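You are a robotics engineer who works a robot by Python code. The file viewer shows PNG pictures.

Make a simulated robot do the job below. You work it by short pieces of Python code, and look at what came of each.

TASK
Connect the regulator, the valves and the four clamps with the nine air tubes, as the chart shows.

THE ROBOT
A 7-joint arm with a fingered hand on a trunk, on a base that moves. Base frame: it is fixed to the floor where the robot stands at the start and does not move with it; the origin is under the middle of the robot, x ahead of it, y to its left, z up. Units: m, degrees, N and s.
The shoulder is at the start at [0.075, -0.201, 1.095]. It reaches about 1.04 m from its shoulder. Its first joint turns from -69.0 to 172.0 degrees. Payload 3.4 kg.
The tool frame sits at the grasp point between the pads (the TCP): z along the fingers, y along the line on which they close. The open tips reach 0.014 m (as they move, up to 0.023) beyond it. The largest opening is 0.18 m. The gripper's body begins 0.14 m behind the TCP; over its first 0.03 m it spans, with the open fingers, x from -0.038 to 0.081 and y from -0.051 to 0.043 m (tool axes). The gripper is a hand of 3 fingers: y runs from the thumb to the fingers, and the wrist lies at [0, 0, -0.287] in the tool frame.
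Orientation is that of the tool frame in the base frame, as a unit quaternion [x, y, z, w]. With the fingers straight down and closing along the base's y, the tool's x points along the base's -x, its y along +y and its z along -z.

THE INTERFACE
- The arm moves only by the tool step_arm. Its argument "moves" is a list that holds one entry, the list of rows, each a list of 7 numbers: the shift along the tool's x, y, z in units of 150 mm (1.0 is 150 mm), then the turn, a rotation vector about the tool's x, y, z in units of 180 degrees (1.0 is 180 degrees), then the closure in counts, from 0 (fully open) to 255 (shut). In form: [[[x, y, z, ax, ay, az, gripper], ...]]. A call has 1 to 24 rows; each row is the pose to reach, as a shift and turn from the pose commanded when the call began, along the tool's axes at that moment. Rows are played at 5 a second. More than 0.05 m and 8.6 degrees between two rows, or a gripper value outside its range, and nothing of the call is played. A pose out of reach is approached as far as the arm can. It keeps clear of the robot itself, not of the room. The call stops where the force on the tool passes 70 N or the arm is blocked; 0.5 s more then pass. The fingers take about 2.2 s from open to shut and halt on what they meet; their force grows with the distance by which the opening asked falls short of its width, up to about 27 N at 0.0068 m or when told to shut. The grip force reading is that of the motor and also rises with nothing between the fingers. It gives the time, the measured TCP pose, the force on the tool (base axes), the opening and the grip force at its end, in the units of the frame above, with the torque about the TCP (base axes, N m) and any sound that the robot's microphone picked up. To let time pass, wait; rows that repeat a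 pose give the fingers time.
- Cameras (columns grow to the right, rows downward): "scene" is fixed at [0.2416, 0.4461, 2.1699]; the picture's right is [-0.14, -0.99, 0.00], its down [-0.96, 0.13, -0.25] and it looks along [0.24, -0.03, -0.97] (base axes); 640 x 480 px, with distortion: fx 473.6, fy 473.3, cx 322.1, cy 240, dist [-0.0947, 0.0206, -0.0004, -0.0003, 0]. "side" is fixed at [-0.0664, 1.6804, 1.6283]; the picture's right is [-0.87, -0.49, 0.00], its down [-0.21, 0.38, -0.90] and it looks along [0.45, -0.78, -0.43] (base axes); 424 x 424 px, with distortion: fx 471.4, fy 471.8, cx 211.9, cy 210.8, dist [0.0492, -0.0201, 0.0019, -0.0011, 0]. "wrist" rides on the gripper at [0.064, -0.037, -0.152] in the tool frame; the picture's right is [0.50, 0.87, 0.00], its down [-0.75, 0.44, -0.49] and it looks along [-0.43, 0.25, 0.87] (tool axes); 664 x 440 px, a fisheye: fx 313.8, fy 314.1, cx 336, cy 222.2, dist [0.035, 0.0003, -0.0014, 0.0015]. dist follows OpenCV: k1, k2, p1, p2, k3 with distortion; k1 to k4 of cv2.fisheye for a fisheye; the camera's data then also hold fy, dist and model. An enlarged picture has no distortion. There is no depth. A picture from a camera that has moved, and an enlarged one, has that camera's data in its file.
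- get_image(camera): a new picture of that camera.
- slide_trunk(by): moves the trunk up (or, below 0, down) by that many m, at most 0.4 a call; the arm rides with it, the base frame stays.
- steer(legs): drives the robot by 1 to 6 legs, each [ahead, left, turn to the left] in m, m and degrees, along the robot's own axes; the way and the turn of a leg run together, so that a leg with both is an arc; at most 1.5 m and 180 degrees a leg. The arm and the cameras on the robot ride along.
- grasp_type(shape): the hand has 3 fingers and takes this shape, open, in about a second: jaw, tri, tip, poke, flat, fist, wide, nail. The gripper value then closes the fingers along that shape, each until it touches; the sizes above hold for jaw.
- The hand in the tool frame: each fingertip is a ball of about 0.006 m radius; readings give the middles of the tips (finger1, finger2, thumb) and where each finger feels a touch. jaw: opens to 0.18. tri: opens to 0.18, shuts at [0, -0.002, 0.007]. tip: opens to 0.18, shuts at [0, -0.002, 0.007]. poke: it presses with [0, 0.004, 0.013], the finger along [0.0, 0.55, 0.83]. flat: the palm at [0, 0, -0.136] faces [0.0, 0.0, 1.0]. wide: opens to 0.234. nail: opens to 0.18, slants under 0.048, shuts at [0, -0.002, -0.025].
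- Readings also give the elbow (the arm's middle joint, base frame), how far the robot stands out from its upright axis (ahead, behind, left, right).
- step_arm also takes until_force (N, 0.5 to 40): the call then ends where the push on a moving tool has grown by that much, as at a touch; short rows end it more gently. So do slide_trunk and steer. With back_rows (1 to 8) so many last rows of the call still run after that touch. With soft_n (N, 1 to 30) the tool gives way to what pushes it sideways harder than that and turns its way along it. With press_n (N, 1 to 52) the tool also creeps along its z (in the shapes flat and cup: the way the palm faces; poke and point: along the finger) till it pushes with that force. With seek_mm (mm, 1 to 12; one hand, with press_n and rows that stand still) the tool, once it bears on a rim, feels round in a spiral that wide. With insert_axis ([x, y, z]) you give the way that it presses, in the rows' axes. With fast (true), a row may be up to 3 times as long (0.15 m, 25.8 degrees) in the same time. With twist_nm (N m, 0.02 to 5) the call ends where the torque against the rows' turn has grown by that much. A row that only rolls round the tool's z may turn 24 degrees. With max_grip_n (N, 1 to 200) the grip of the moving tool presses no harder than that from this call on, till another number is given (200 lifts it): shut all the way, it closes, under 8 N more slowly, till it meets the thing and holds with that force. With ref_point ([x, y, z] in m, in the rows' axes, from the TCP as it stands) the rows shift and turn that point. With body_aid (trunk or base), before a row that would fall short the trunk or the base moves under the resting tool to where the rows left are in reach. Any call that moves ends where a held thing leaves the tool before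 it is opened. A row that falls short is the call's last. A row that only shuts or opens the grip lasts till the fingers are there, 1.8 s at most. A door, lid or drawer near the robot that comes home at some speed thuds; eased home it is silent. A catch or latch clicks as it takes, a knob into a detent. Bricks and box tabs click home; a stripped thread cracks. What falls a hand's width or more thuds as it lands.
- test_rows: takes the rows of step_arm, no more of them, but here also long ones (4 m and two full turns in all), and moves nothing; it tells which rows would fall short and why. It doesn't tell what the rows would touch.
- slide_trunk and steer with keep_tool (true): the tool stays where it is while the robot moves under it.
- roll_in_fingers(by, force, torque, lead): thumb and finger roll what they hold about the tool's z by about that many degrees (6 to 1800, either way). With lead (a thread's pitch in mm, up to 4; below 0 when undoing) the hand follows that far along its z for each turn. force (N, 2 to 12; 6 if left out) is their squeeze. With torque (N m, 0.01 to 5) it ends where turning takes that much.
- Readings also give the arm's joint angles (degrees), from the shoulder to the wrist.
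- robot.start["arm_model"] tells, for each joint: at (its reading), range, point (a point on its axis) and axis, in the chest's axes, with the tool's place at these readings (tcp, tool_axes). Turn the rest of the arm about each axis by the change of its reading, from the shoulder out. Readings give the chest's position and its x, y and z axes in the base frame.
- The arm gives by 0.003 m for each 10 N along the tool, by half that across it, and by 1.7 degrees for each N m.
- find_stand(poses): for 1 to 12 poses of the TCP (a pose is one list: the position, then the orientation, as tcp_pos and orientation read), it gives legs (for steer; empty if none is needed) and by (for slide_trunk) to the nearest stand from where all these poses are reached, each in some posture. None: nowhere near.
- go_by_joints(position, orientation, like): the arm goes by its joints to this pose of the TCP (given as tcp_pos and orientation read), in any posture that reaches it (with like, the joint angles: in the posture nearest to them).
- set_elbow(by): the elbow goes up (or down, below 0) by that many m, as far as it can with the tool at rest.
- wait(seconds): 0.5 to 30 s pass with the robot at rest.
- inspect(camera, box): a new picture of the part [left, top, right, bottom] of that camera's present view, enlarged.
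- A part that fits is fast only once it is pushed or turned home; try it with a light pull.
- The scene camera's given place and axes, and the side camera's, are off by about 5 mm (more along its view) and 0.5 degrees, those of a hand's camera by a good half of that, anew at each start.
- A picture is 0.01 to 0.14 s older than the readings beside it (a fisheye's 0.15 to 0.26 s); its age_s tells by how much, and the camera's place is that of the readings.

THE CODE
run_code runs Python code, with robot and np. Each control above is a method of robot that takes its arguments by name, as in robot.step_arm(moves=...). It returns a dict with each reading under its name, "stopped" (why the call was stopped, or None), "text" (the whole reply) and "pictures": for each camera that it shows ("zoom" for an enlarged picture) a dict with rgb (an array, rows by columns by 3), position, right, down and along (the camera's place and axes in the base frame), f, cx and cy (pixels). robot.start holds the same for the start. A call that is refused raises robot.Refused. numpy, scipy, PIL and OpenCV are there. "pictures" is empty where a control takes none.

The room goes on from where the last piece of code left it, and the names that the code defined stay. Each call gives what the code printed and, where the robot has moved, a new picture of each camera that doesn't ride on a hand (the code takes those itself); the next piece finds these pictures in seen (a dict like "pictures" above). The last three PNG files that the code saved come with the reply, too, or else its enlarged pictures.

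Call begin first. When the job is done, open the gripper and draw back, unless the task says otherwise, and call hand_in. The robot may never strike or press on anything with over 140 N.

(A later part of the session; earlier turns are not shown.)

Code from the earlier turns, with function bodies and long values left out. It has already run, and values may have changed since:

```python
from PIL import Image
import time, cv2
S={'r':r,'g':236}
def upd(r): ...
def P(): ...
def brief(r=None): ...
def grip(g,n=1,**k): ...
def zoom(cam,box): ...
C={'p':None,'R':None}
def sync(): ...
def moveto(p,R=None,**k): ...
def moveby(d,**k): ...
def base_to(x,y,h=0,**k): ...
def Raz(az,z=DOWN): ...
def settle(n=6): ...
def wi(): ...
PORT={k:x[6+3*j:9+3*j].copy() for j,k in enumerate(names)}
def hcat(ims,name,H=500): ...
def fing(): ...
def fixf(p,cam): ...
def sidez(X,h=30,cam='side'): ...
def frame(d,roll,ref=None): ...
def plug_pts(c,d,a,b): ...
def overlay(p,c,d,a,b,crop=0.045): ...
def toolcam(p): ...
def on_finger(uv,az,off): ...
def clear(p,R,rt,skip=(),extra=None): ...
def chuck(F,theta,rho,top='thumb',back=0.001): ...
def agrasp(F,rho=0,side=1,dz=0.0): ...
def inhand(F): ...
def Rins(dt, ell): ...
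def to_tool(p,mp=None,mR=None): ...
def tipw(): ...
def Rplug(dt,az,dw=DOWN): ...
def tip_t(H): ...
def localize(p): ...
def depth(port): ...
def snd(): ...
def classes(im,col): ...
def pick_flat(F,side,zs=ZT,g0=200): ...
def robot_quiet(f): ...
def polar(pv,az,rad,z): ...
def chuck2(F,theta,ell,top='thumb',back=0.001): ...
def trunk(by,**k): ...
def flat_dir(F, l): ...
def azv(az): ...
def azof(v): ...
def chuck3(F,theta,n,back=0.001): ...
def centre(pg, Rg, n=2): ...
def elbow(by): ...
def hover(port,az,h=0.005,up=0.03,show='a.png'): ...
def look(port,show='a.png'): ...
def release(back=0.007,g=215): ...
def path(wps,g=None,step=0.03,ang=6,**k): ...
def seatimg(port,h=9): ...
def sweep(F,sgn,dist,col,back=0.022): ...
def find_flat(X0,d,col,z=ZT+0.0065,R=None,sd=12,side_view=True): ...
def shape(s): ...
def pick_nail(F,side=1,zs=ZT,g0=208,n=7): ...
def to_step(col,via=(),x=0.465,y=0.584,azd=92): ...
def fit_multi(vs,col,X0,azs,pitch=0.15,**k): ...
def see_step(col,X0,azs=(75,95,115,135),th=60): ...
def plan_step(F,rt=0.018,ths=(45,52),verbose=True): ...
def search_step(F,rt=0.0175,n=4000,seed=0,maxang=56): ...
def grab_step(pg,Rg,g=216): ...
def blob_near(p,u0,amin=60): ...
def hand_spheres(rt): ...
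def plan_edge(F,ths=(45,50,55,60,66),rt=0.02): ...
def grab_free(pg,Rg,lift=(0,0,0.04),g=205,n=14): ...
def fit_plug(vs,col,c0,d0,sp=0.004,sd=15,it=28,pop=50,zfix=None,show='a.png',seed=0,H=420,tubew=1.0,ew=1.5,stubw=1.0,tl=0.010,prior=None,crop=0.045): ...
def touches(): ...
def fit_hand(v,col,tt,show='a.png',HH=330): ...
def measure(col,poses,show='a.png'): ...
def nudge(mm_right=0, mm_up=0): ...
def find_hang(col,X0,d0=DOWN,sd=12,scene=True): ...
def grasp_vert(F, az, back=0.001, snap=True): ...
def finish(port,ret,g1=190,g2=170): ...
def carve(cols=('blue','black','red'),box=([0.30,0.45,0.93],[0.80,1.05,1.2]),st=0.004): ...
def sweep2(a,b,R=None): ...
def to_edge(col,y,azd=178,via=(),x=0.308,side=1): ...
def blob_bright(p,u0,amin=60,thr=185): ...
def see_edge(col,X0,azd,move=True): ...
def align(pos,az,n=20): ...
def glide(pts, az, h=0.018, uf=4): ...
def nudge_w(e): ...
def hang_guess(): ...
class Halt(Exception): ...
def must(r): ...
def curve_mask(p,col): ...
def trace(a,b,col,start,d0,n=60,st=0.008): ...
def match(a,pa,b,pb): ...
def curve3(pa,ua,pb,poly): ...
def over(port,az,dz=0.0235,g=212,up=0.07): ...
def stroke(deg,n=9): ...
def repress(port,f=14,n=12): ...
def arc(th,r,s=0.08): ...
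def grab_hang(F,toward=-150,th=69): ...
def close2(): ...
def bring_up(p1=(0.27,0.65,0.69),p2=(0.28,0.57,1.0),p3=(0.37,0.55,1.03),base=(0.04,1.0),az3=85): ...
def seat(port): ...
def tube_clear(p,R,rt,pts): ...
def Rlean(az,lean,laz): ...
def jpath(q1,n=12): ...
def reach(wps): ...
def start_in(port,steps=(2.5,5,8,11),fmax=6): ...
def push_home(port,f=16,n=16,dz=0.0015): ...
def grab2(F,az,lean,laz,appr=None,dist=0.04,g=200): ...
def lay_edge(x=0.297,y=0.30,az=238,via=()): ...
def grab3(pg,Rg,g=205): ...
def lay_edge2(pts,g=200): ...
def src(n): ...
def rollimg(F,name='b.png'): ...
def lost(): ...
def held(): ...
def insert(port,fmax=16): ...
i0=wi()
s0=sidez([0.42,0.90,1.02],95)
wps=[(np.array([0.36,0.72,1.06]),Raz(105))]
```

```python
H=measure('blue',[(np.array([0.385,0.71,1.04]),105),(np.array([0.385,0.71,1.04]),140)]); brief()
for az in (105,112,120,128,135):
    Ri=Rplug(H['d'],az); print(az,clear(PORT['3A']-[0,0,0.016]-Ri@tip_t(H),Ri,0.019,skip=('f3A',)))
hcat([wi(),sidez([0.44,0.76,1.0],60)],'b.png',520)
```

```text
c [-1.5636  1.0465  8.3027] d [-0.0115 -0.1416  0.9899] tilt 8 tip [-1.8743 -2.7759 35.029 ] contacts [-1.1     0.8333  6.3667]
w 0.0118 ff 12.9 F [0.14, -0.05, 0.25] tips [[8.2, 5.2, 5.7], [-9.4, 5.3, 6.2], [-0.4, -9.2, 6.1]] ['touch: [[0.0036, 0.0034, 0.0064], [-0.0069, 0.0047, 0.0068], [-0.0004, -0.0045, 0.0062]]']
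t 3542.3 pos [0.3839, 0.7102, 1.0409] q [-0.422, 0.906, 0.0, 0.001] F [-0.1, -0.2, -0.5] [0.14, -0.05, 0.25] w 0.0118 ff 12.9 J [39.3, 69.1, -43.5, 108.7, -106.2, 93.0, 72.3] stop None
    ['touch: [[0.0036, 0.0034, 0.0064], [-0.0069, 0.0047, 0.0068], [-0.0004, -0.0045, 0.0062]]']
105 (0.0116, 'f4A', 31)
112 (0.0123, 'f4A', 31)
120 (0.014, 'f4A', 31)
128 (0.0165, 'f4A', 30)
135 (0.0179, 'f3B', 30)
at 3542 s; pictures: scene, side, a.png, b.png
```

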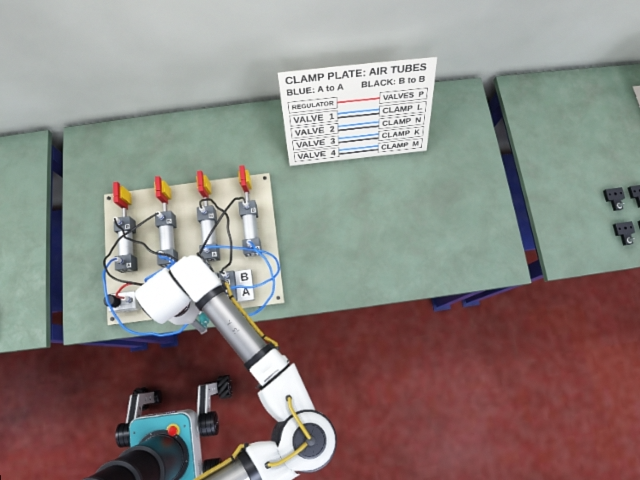

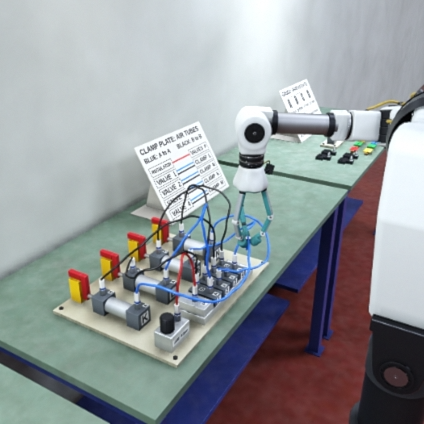

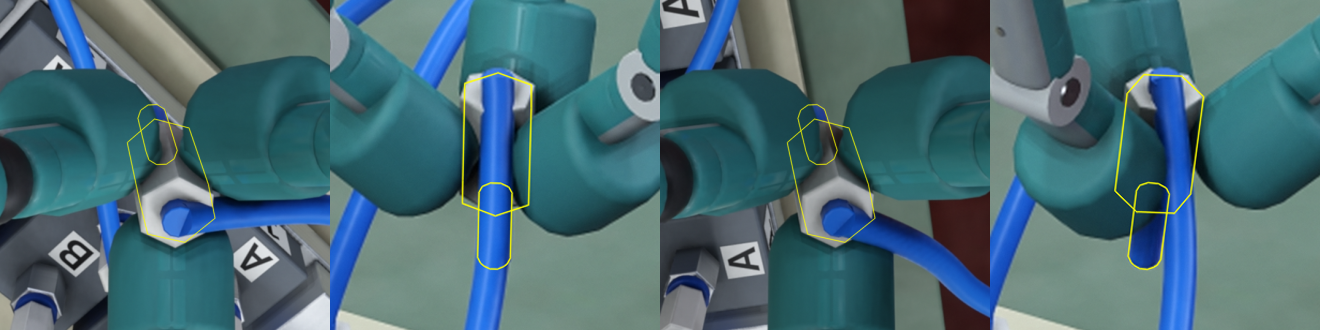

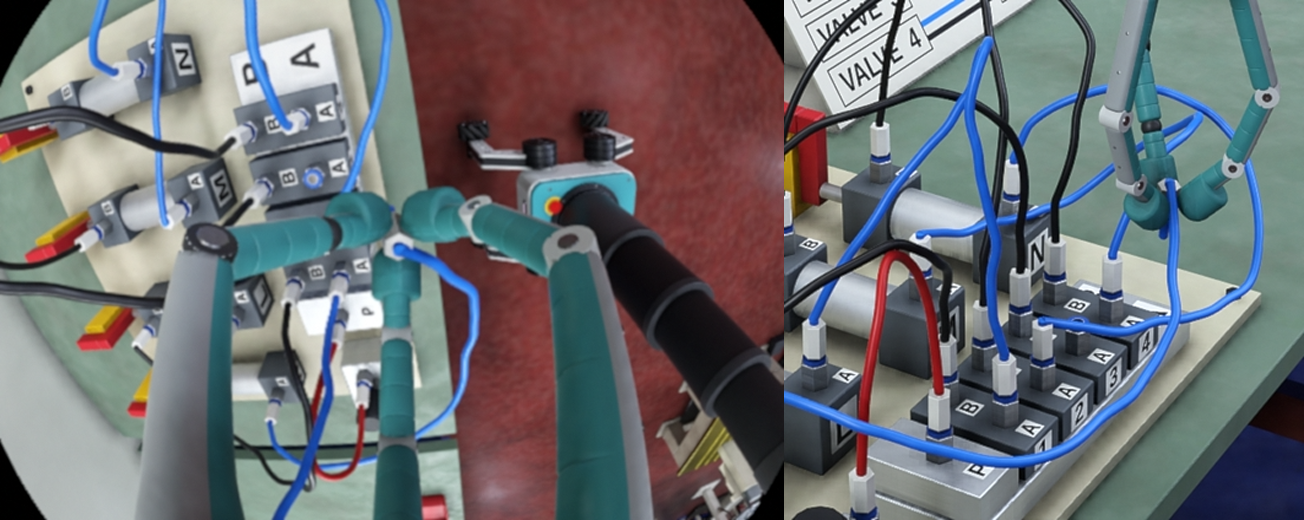

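```python
Ri=Rplug(H['d'],124); pA=PORT['3A']-Ri@tip_t(H)
reach([(pA+[0,0,0.04],Ri),(pA-[0,0,0.02],Ri)])
must(glide([[0.41,0.708,0.972],[0.445,0.706,0.962]],124,uf=2.5)); settle(); i0=wi(); s0=sidez(PORT['3A']+[0,0,0.10],70)
must(glide([[*PORT['3A'][:2],0.943]],124,uf=2.5)); settle(); fing()
a,b=hover('3A',124,up=0); print((P()-C['p'])*1000)
hcat([i0,s0],'c.png',440); hcat([wi(),sidez(PORT['3A']+[0,0,0.08],65)],'b.png',560)
```

```text
w 0.0118 ff 12.8 F [0.52, 0.36, -0.06] tips [[6.7, 5.4, 5.8], [-9.4, 5.3, 6.2], [-0.4, -9.2, 6.1]] ['touch: [[0.0036, 0.0031, 0.0058], [-0.0078, 0.0039, 0.006], [-0.0004, -0.0053, 0.0056]]']
clear (0.0172, 'f4A', 31)
seen 0 offset [-1.0572 -0.2344 -0.5576] [-1.0572 -0.2344 -0.5576]
w 0.0118 ff 13.1 F [-0.02, -0.31, 0.19] tips [[6.7, 5.4, 5.8], [-9.4, 5.3, 6.2], [-0.4, -9.2, 6.1]] ['touch: [[0.0038, 0.0024, 0.0048], [-0.0073, 0.0043, 0.0065], [-0.001, -0.0053, 0.0061]]']
[ 0.7428 -0.8344 -0.2576]
at 3552 s; pictures: scene, side, a.png, c.png, b.png
```

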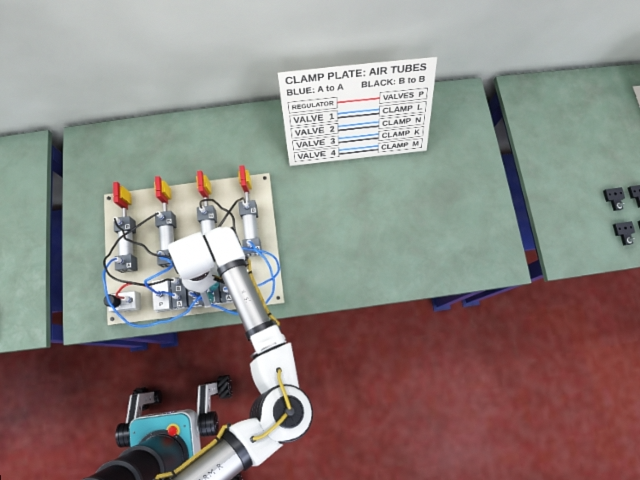

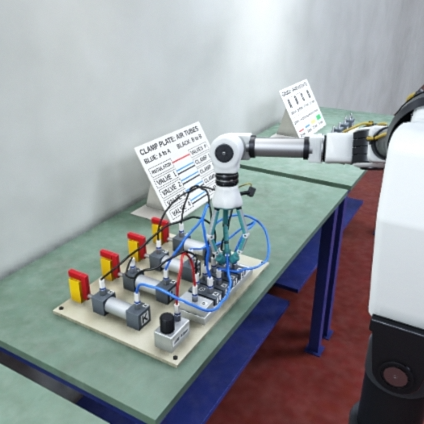

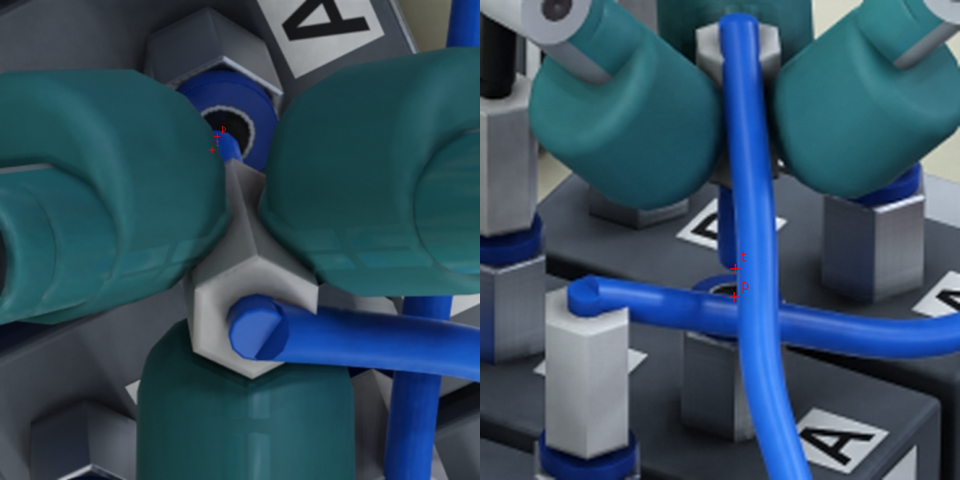

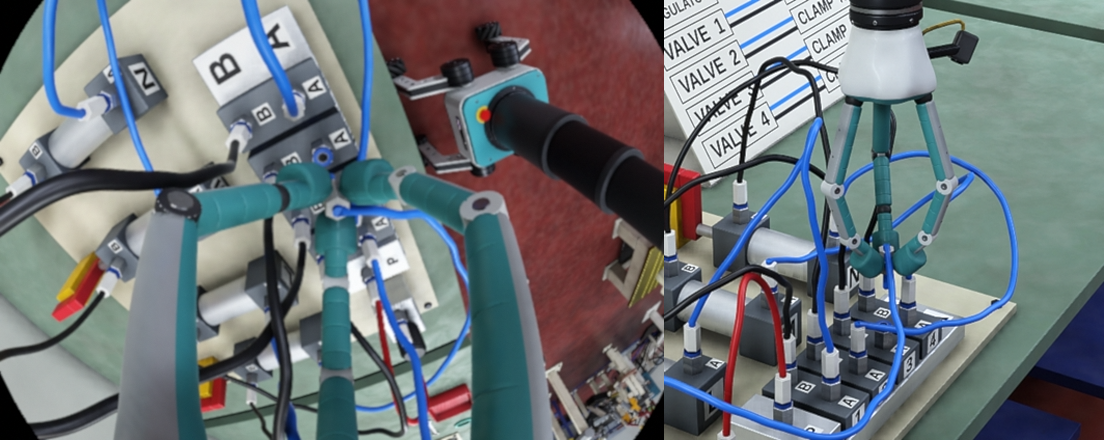

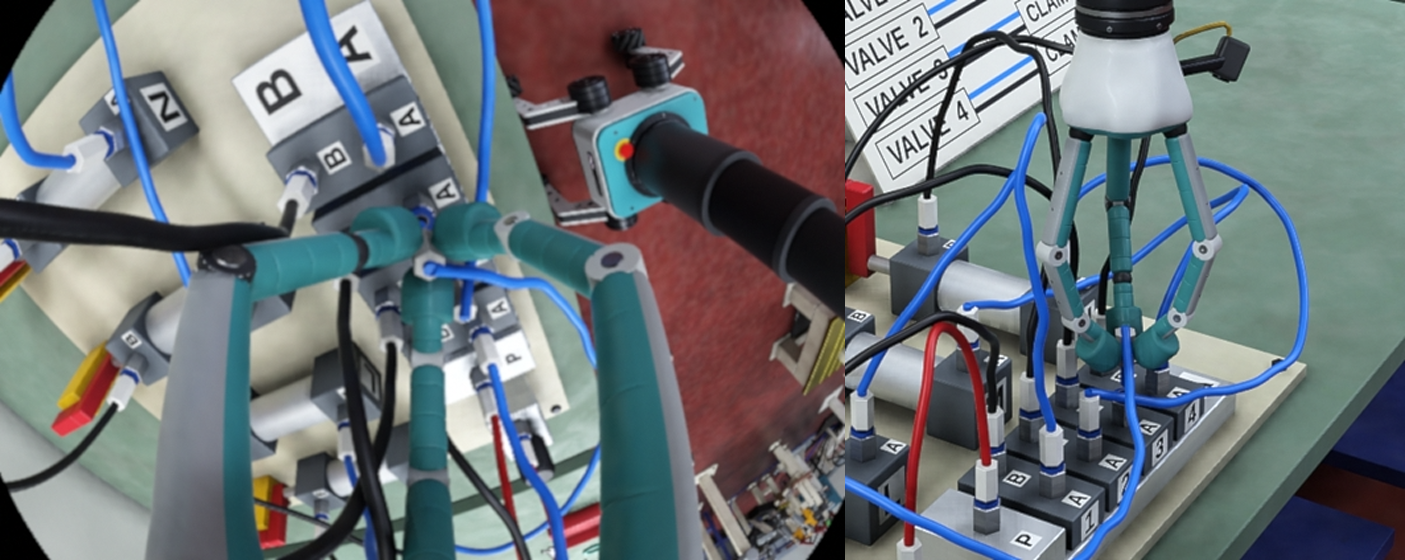

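```python
nudge_w([0.6,-1.1,0]); print((P()-C['p'])*1000); fing(); a,b=look('3A')
```

```text
[0.4428 0.0656 0.9424]
w 0.0118 ff 13.1 F [0.55, -0.24, 0.14] tips [[6.7, 5.4, 5.8], [-9.4, 5.3, 6.2], [-0.4, -9.2, 6.1]] ['touch: [[0.0045, 0.0037, 0.0054], [-0.0074, 0.0031, 0.0066], [0.0008, -0.0058, 0.0063]]']
at 3553 s; pictures: scene, side, a.png
```

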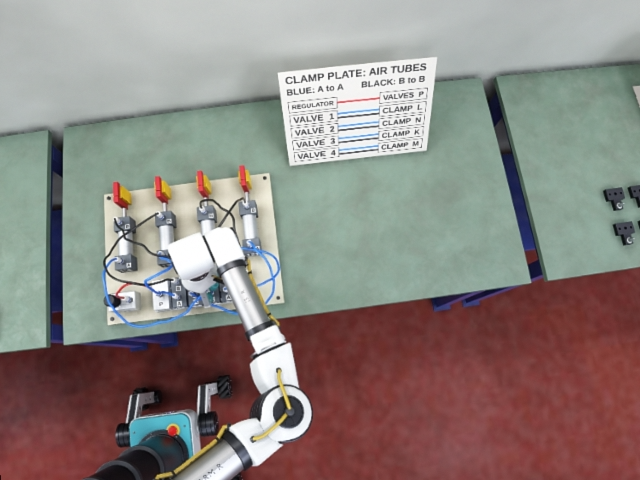

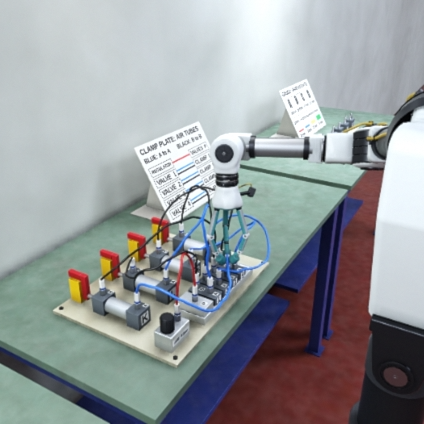

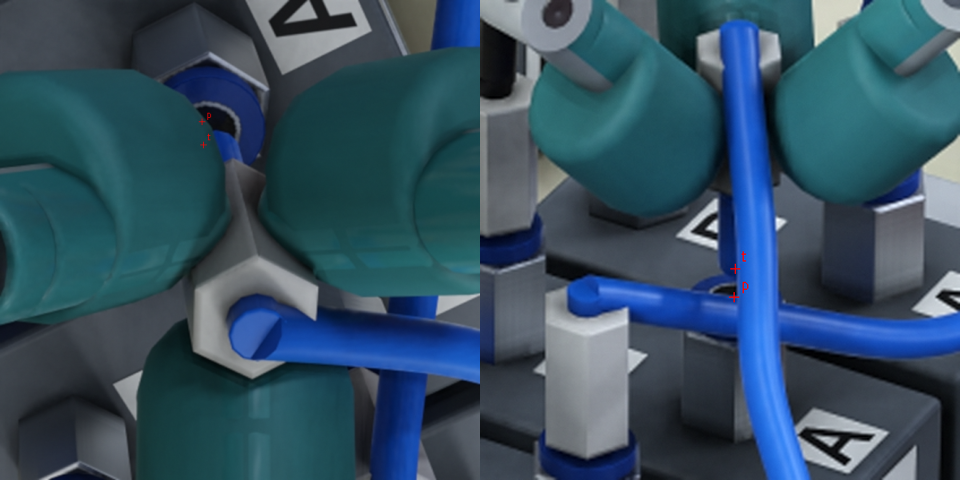

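```python
nudge_w([-0.3,0.6,0]); look('3A','b.png'); print(seat('3A'))
```

```text
(2.5, 1.5, [-0.1, 0.5, 0.3], 0.0118)
(5, 3.1, [-0.3, 0.3, 2.2], 0.0118)
(10, 8.1, [0.2, 0.1, 3.7], 0.0118)
(15, 10.2, [-0.7, 0.0, 8.5], 0.0121)
(19, 15.2, [-1.3, 0.4, 9.1], 0.0121)
(21, 16.4, [-1.3, -0.4, 10.2], 0.0121)
(22.5, 16.7, [-1.6, 0.5, 11.6], 0.0121)
(24, 16.6, [-1.9, -0.3, 13.6], 0.0122)
(25.5, 17.0, [-2.1, -0.4, 16.2], 0.0124)
released at [0.63, -0.32, 6.55]
w 0.0281 ff 0.0 F [-0.11, 0.61, 0.21] tips [[16.3, 10.0, 6.7], [-16.3, 10.2, 6.9], [-0.1, -19.9, 6.3]] []
True
at 3577 s; pictures: scene, side, b.png, a.png
```

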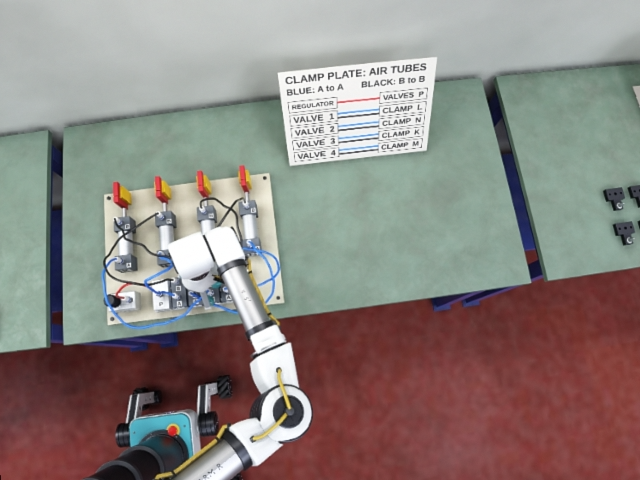

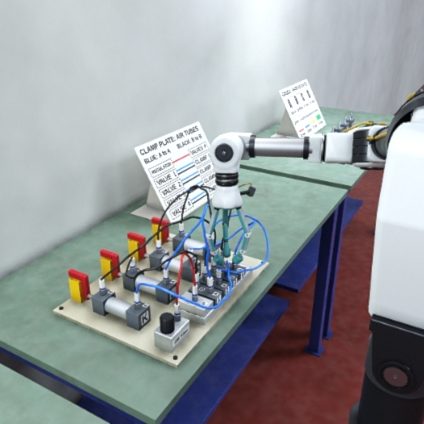

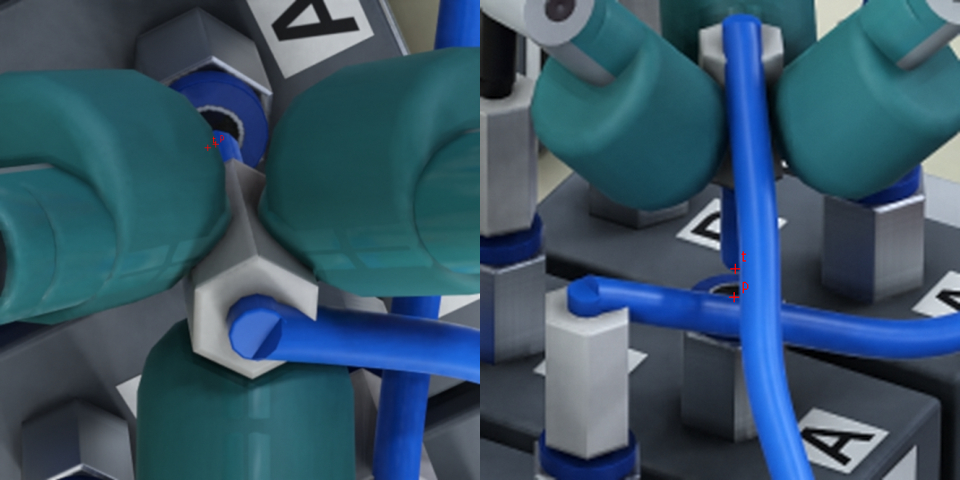

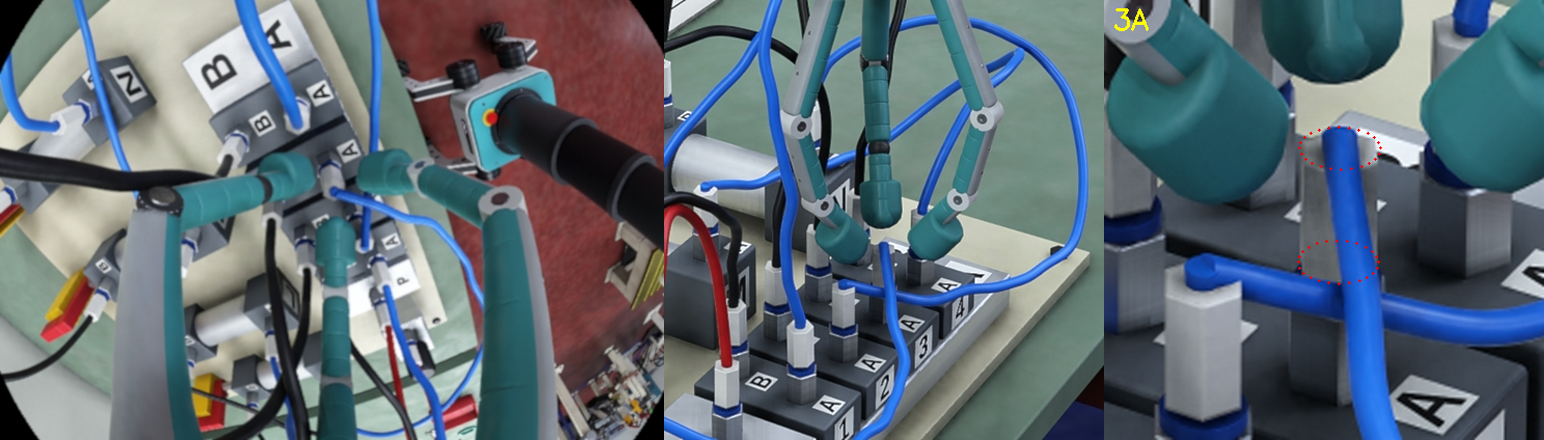

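```python
must(moveby([-0.003,0.0,0.025],step=0.005,until_force=2.5))
must(moveby([-0.07,0.0,0.03],step=0.007,until_force=2.5))
must(moveby([-0.06,-0.02,0.08],step=0.012,until_force=2.5)); settle(); fing()
must(moveto([0.30,0.45,1.2],Raz(110),step=0.025,ang=6))
base_to(-0.15,0.9); settle(8); sync(); brief()
s=fixf(zoom('side',[70,160,300,390]),'side'); k=fixf(zoom('scene',[85,160,305,335]),'scene')
hcat([s,k],'a.png',680)
ps=['R','P','1A','2A','3A','4A','1B','2B','3B','4B','KA','LA','MA','NA','KB','LB','MB','NB']
ims=[cv2.resize(seatimg(p_),(300,300),interpolation=cv2.INTER_AREA) for p_ in ps]
Image.fromarray(np.vstack([np.hstack(ims[0:5]),np.hstack(ims[5:10])])).save('b.png')
Image.fromarray(np.vstack([np.hstack(ims[10:14]),np.hstack(ims[14:18])])).save('c.png')
```

```text
w 0.0271 ff 0.2 F [-0.16, 0.05, 0.16] tips [[16.3, 10.0, 6.7], [-16.3, 10.2, 6.9], [0.3, -20.0, 6.9]] []
t 3596.8 pos [0.1889, 0.3015, 1.2025] q [-0.174, 0.985, 0.0, 0.001] F [0.0, -0.1, 0.0] [0.17, 0.28, 0.14] w 0.0271 ff 0.1 J [34.2, 108.9, -41.9, 93.6, -75.0, 82.8, 61.2] stop None
at 3597 s; pictures: scene, side, a.png, b.png, c.png
```

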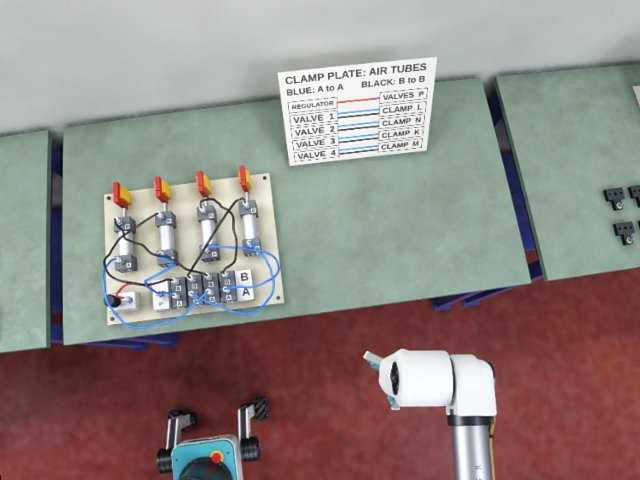

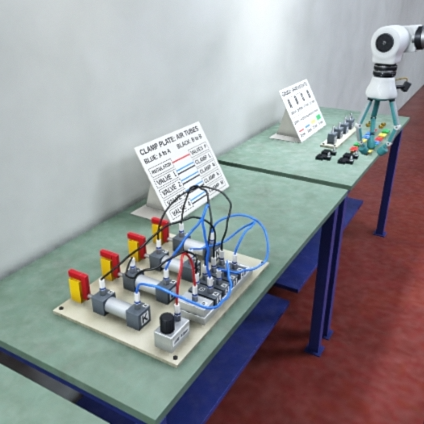

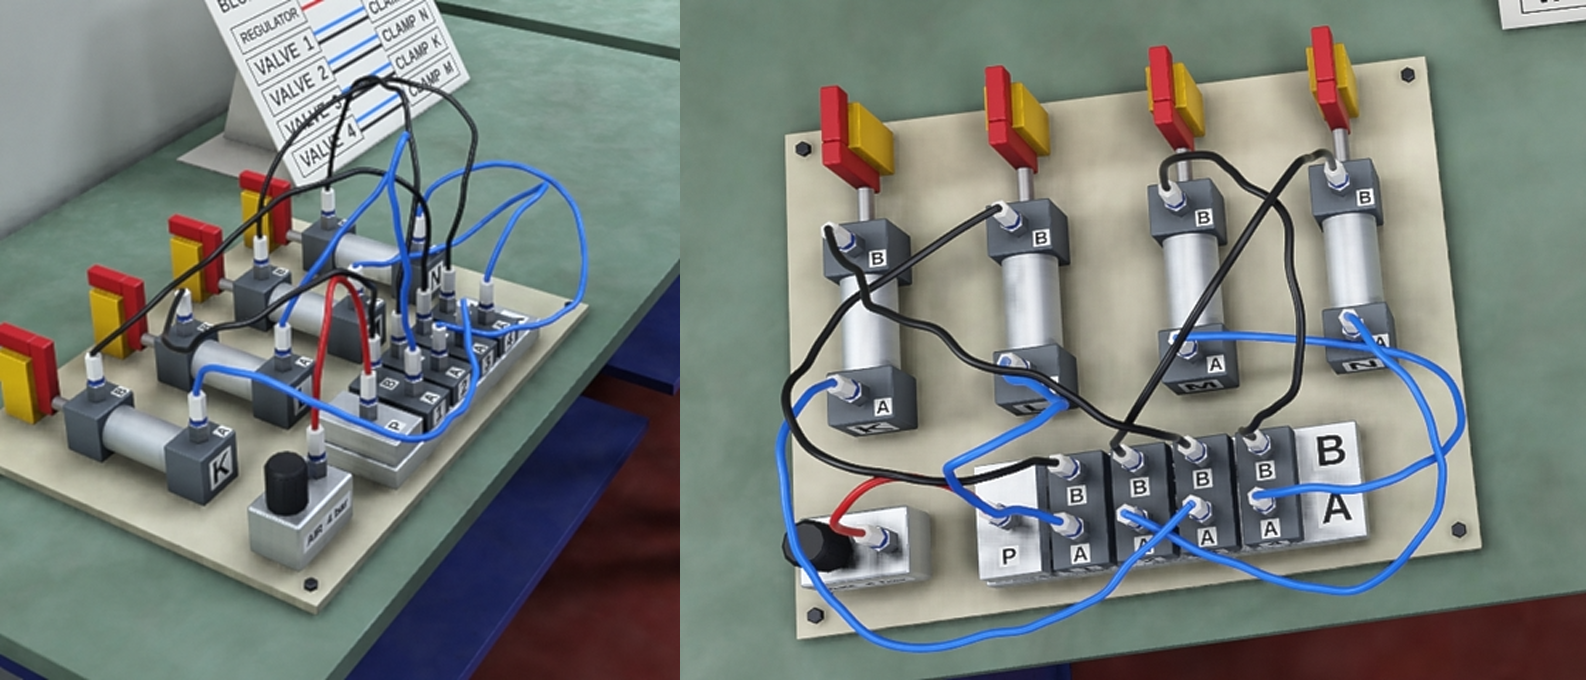

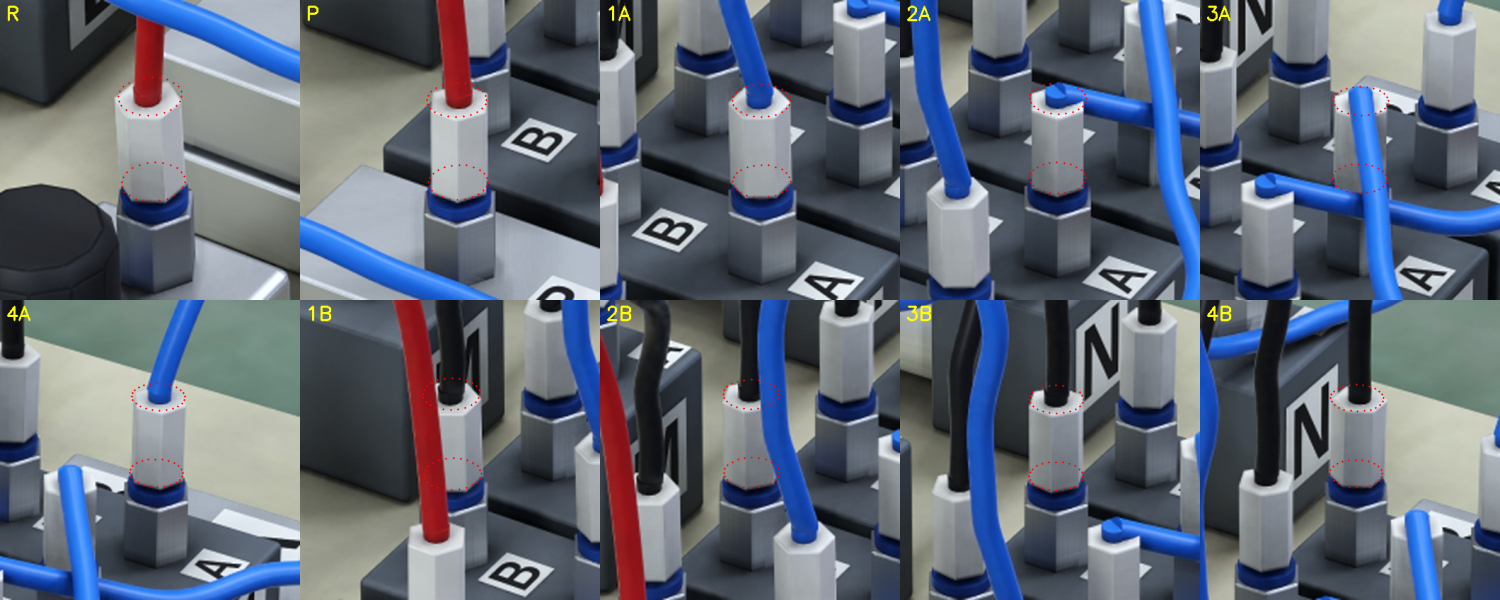

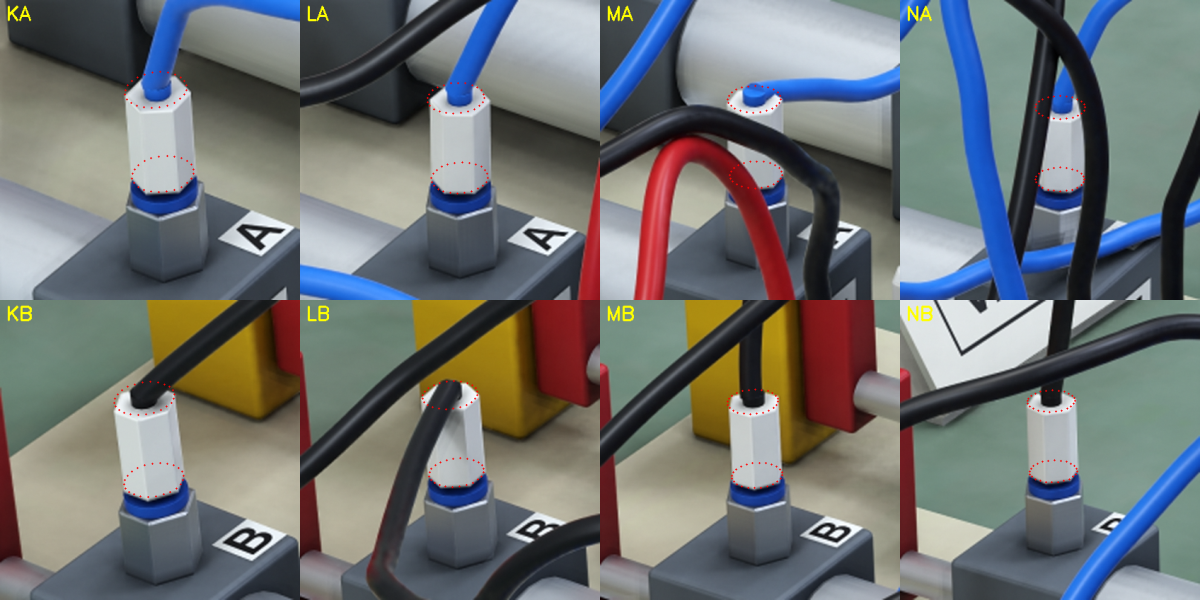

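```python
grip(0,8); upd(robot.wait(seconds=10)); brief()
c=zoom('scene',[270,50,445,175]); k=fixf(zoom('scene',[85,160,305,335]),'scene')
hcat([c,k],'a.png',620)
hcat([zoom('side',[165,255,255,335]),zoom('side',[110,230,225,345])],'c.png',560)
ims=[cv2.resize(seatimg(p_),(250,250),interpolation=cv2.INTER_AREA) for p_ in ps]
Image.fromarray(np.vstack([np.hstack(ims[i:i+6]) for i in (0,6,12)])).save('b.png')
```

```text
t 3610.1 pos [0.1888, 0.3013, 1.2024] q [-0.174, 0.985, 0.0, 0.001] F [0.2, -0.5, 0.0] [0.01, -0.01, 0.08] w 0.1801 ff 0.0 J [34.2, 109.0, -41.8, 94.0, -75.1, 82.9, 61.6] stop None
at 3610 s; pictures: scene, side, a.png, c.png, b.png
```

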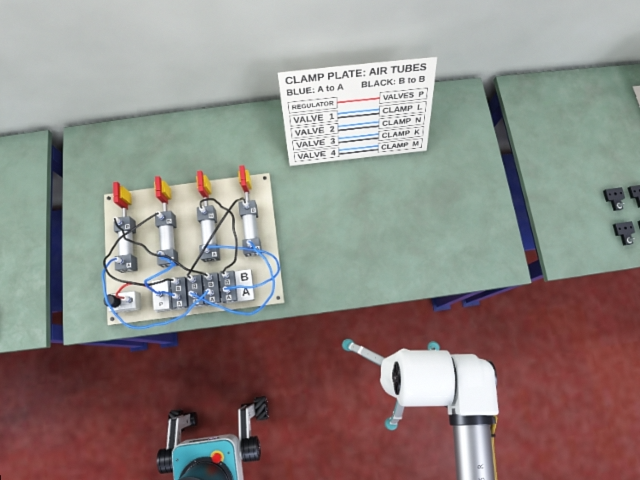

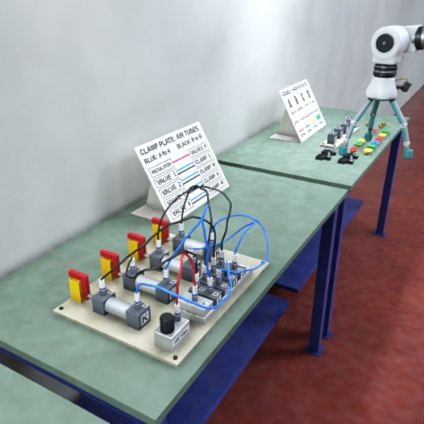

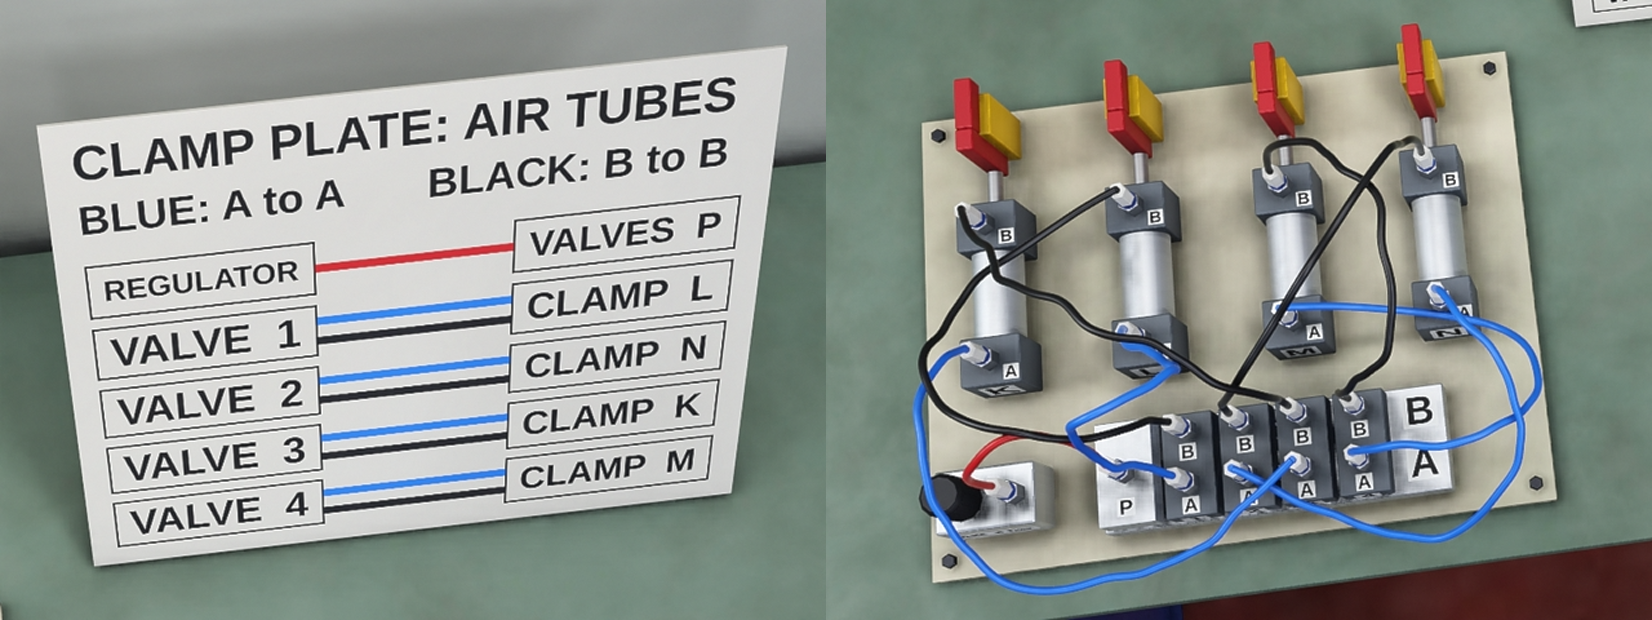

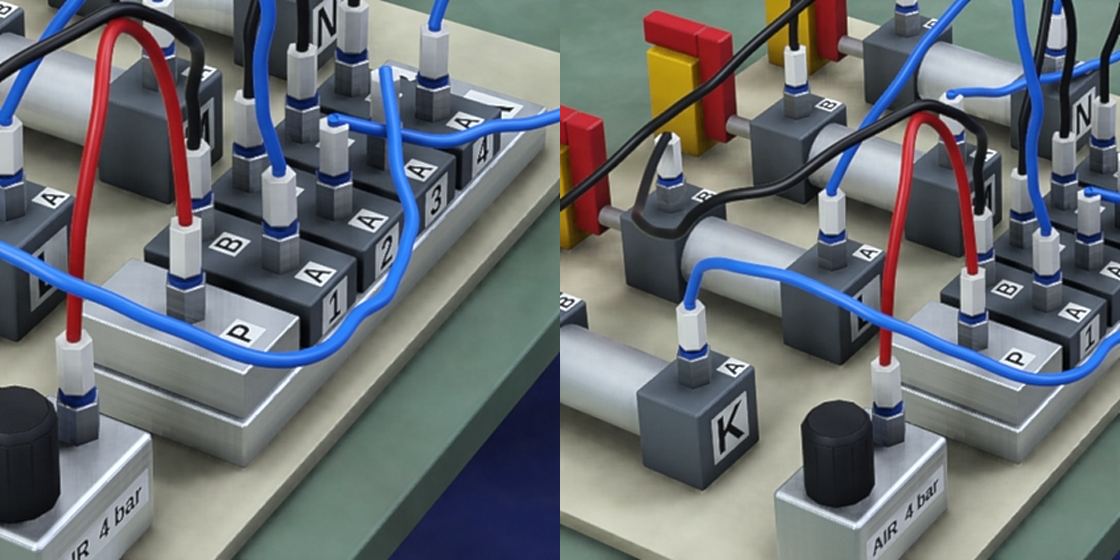

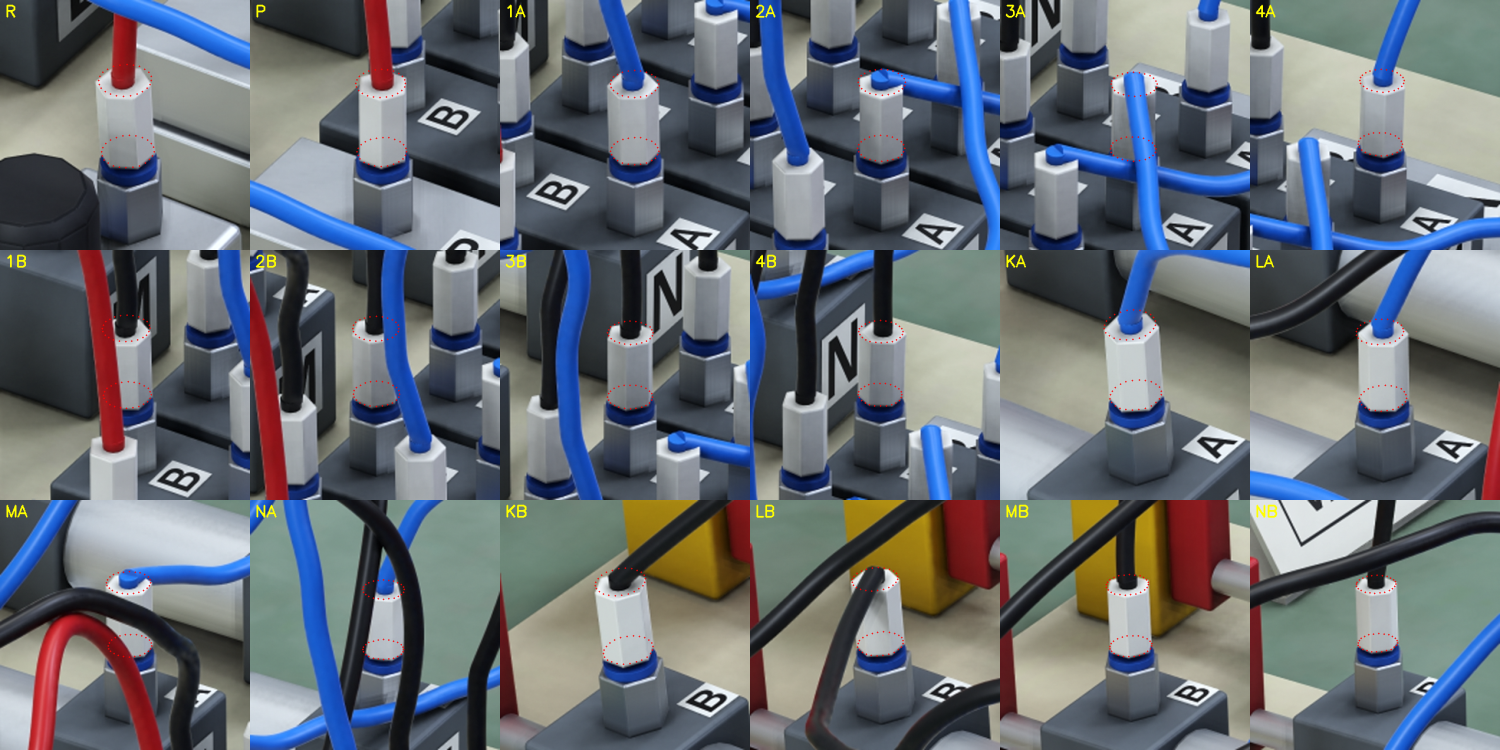

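Request:
hand_in()

```text
Handed in.
```

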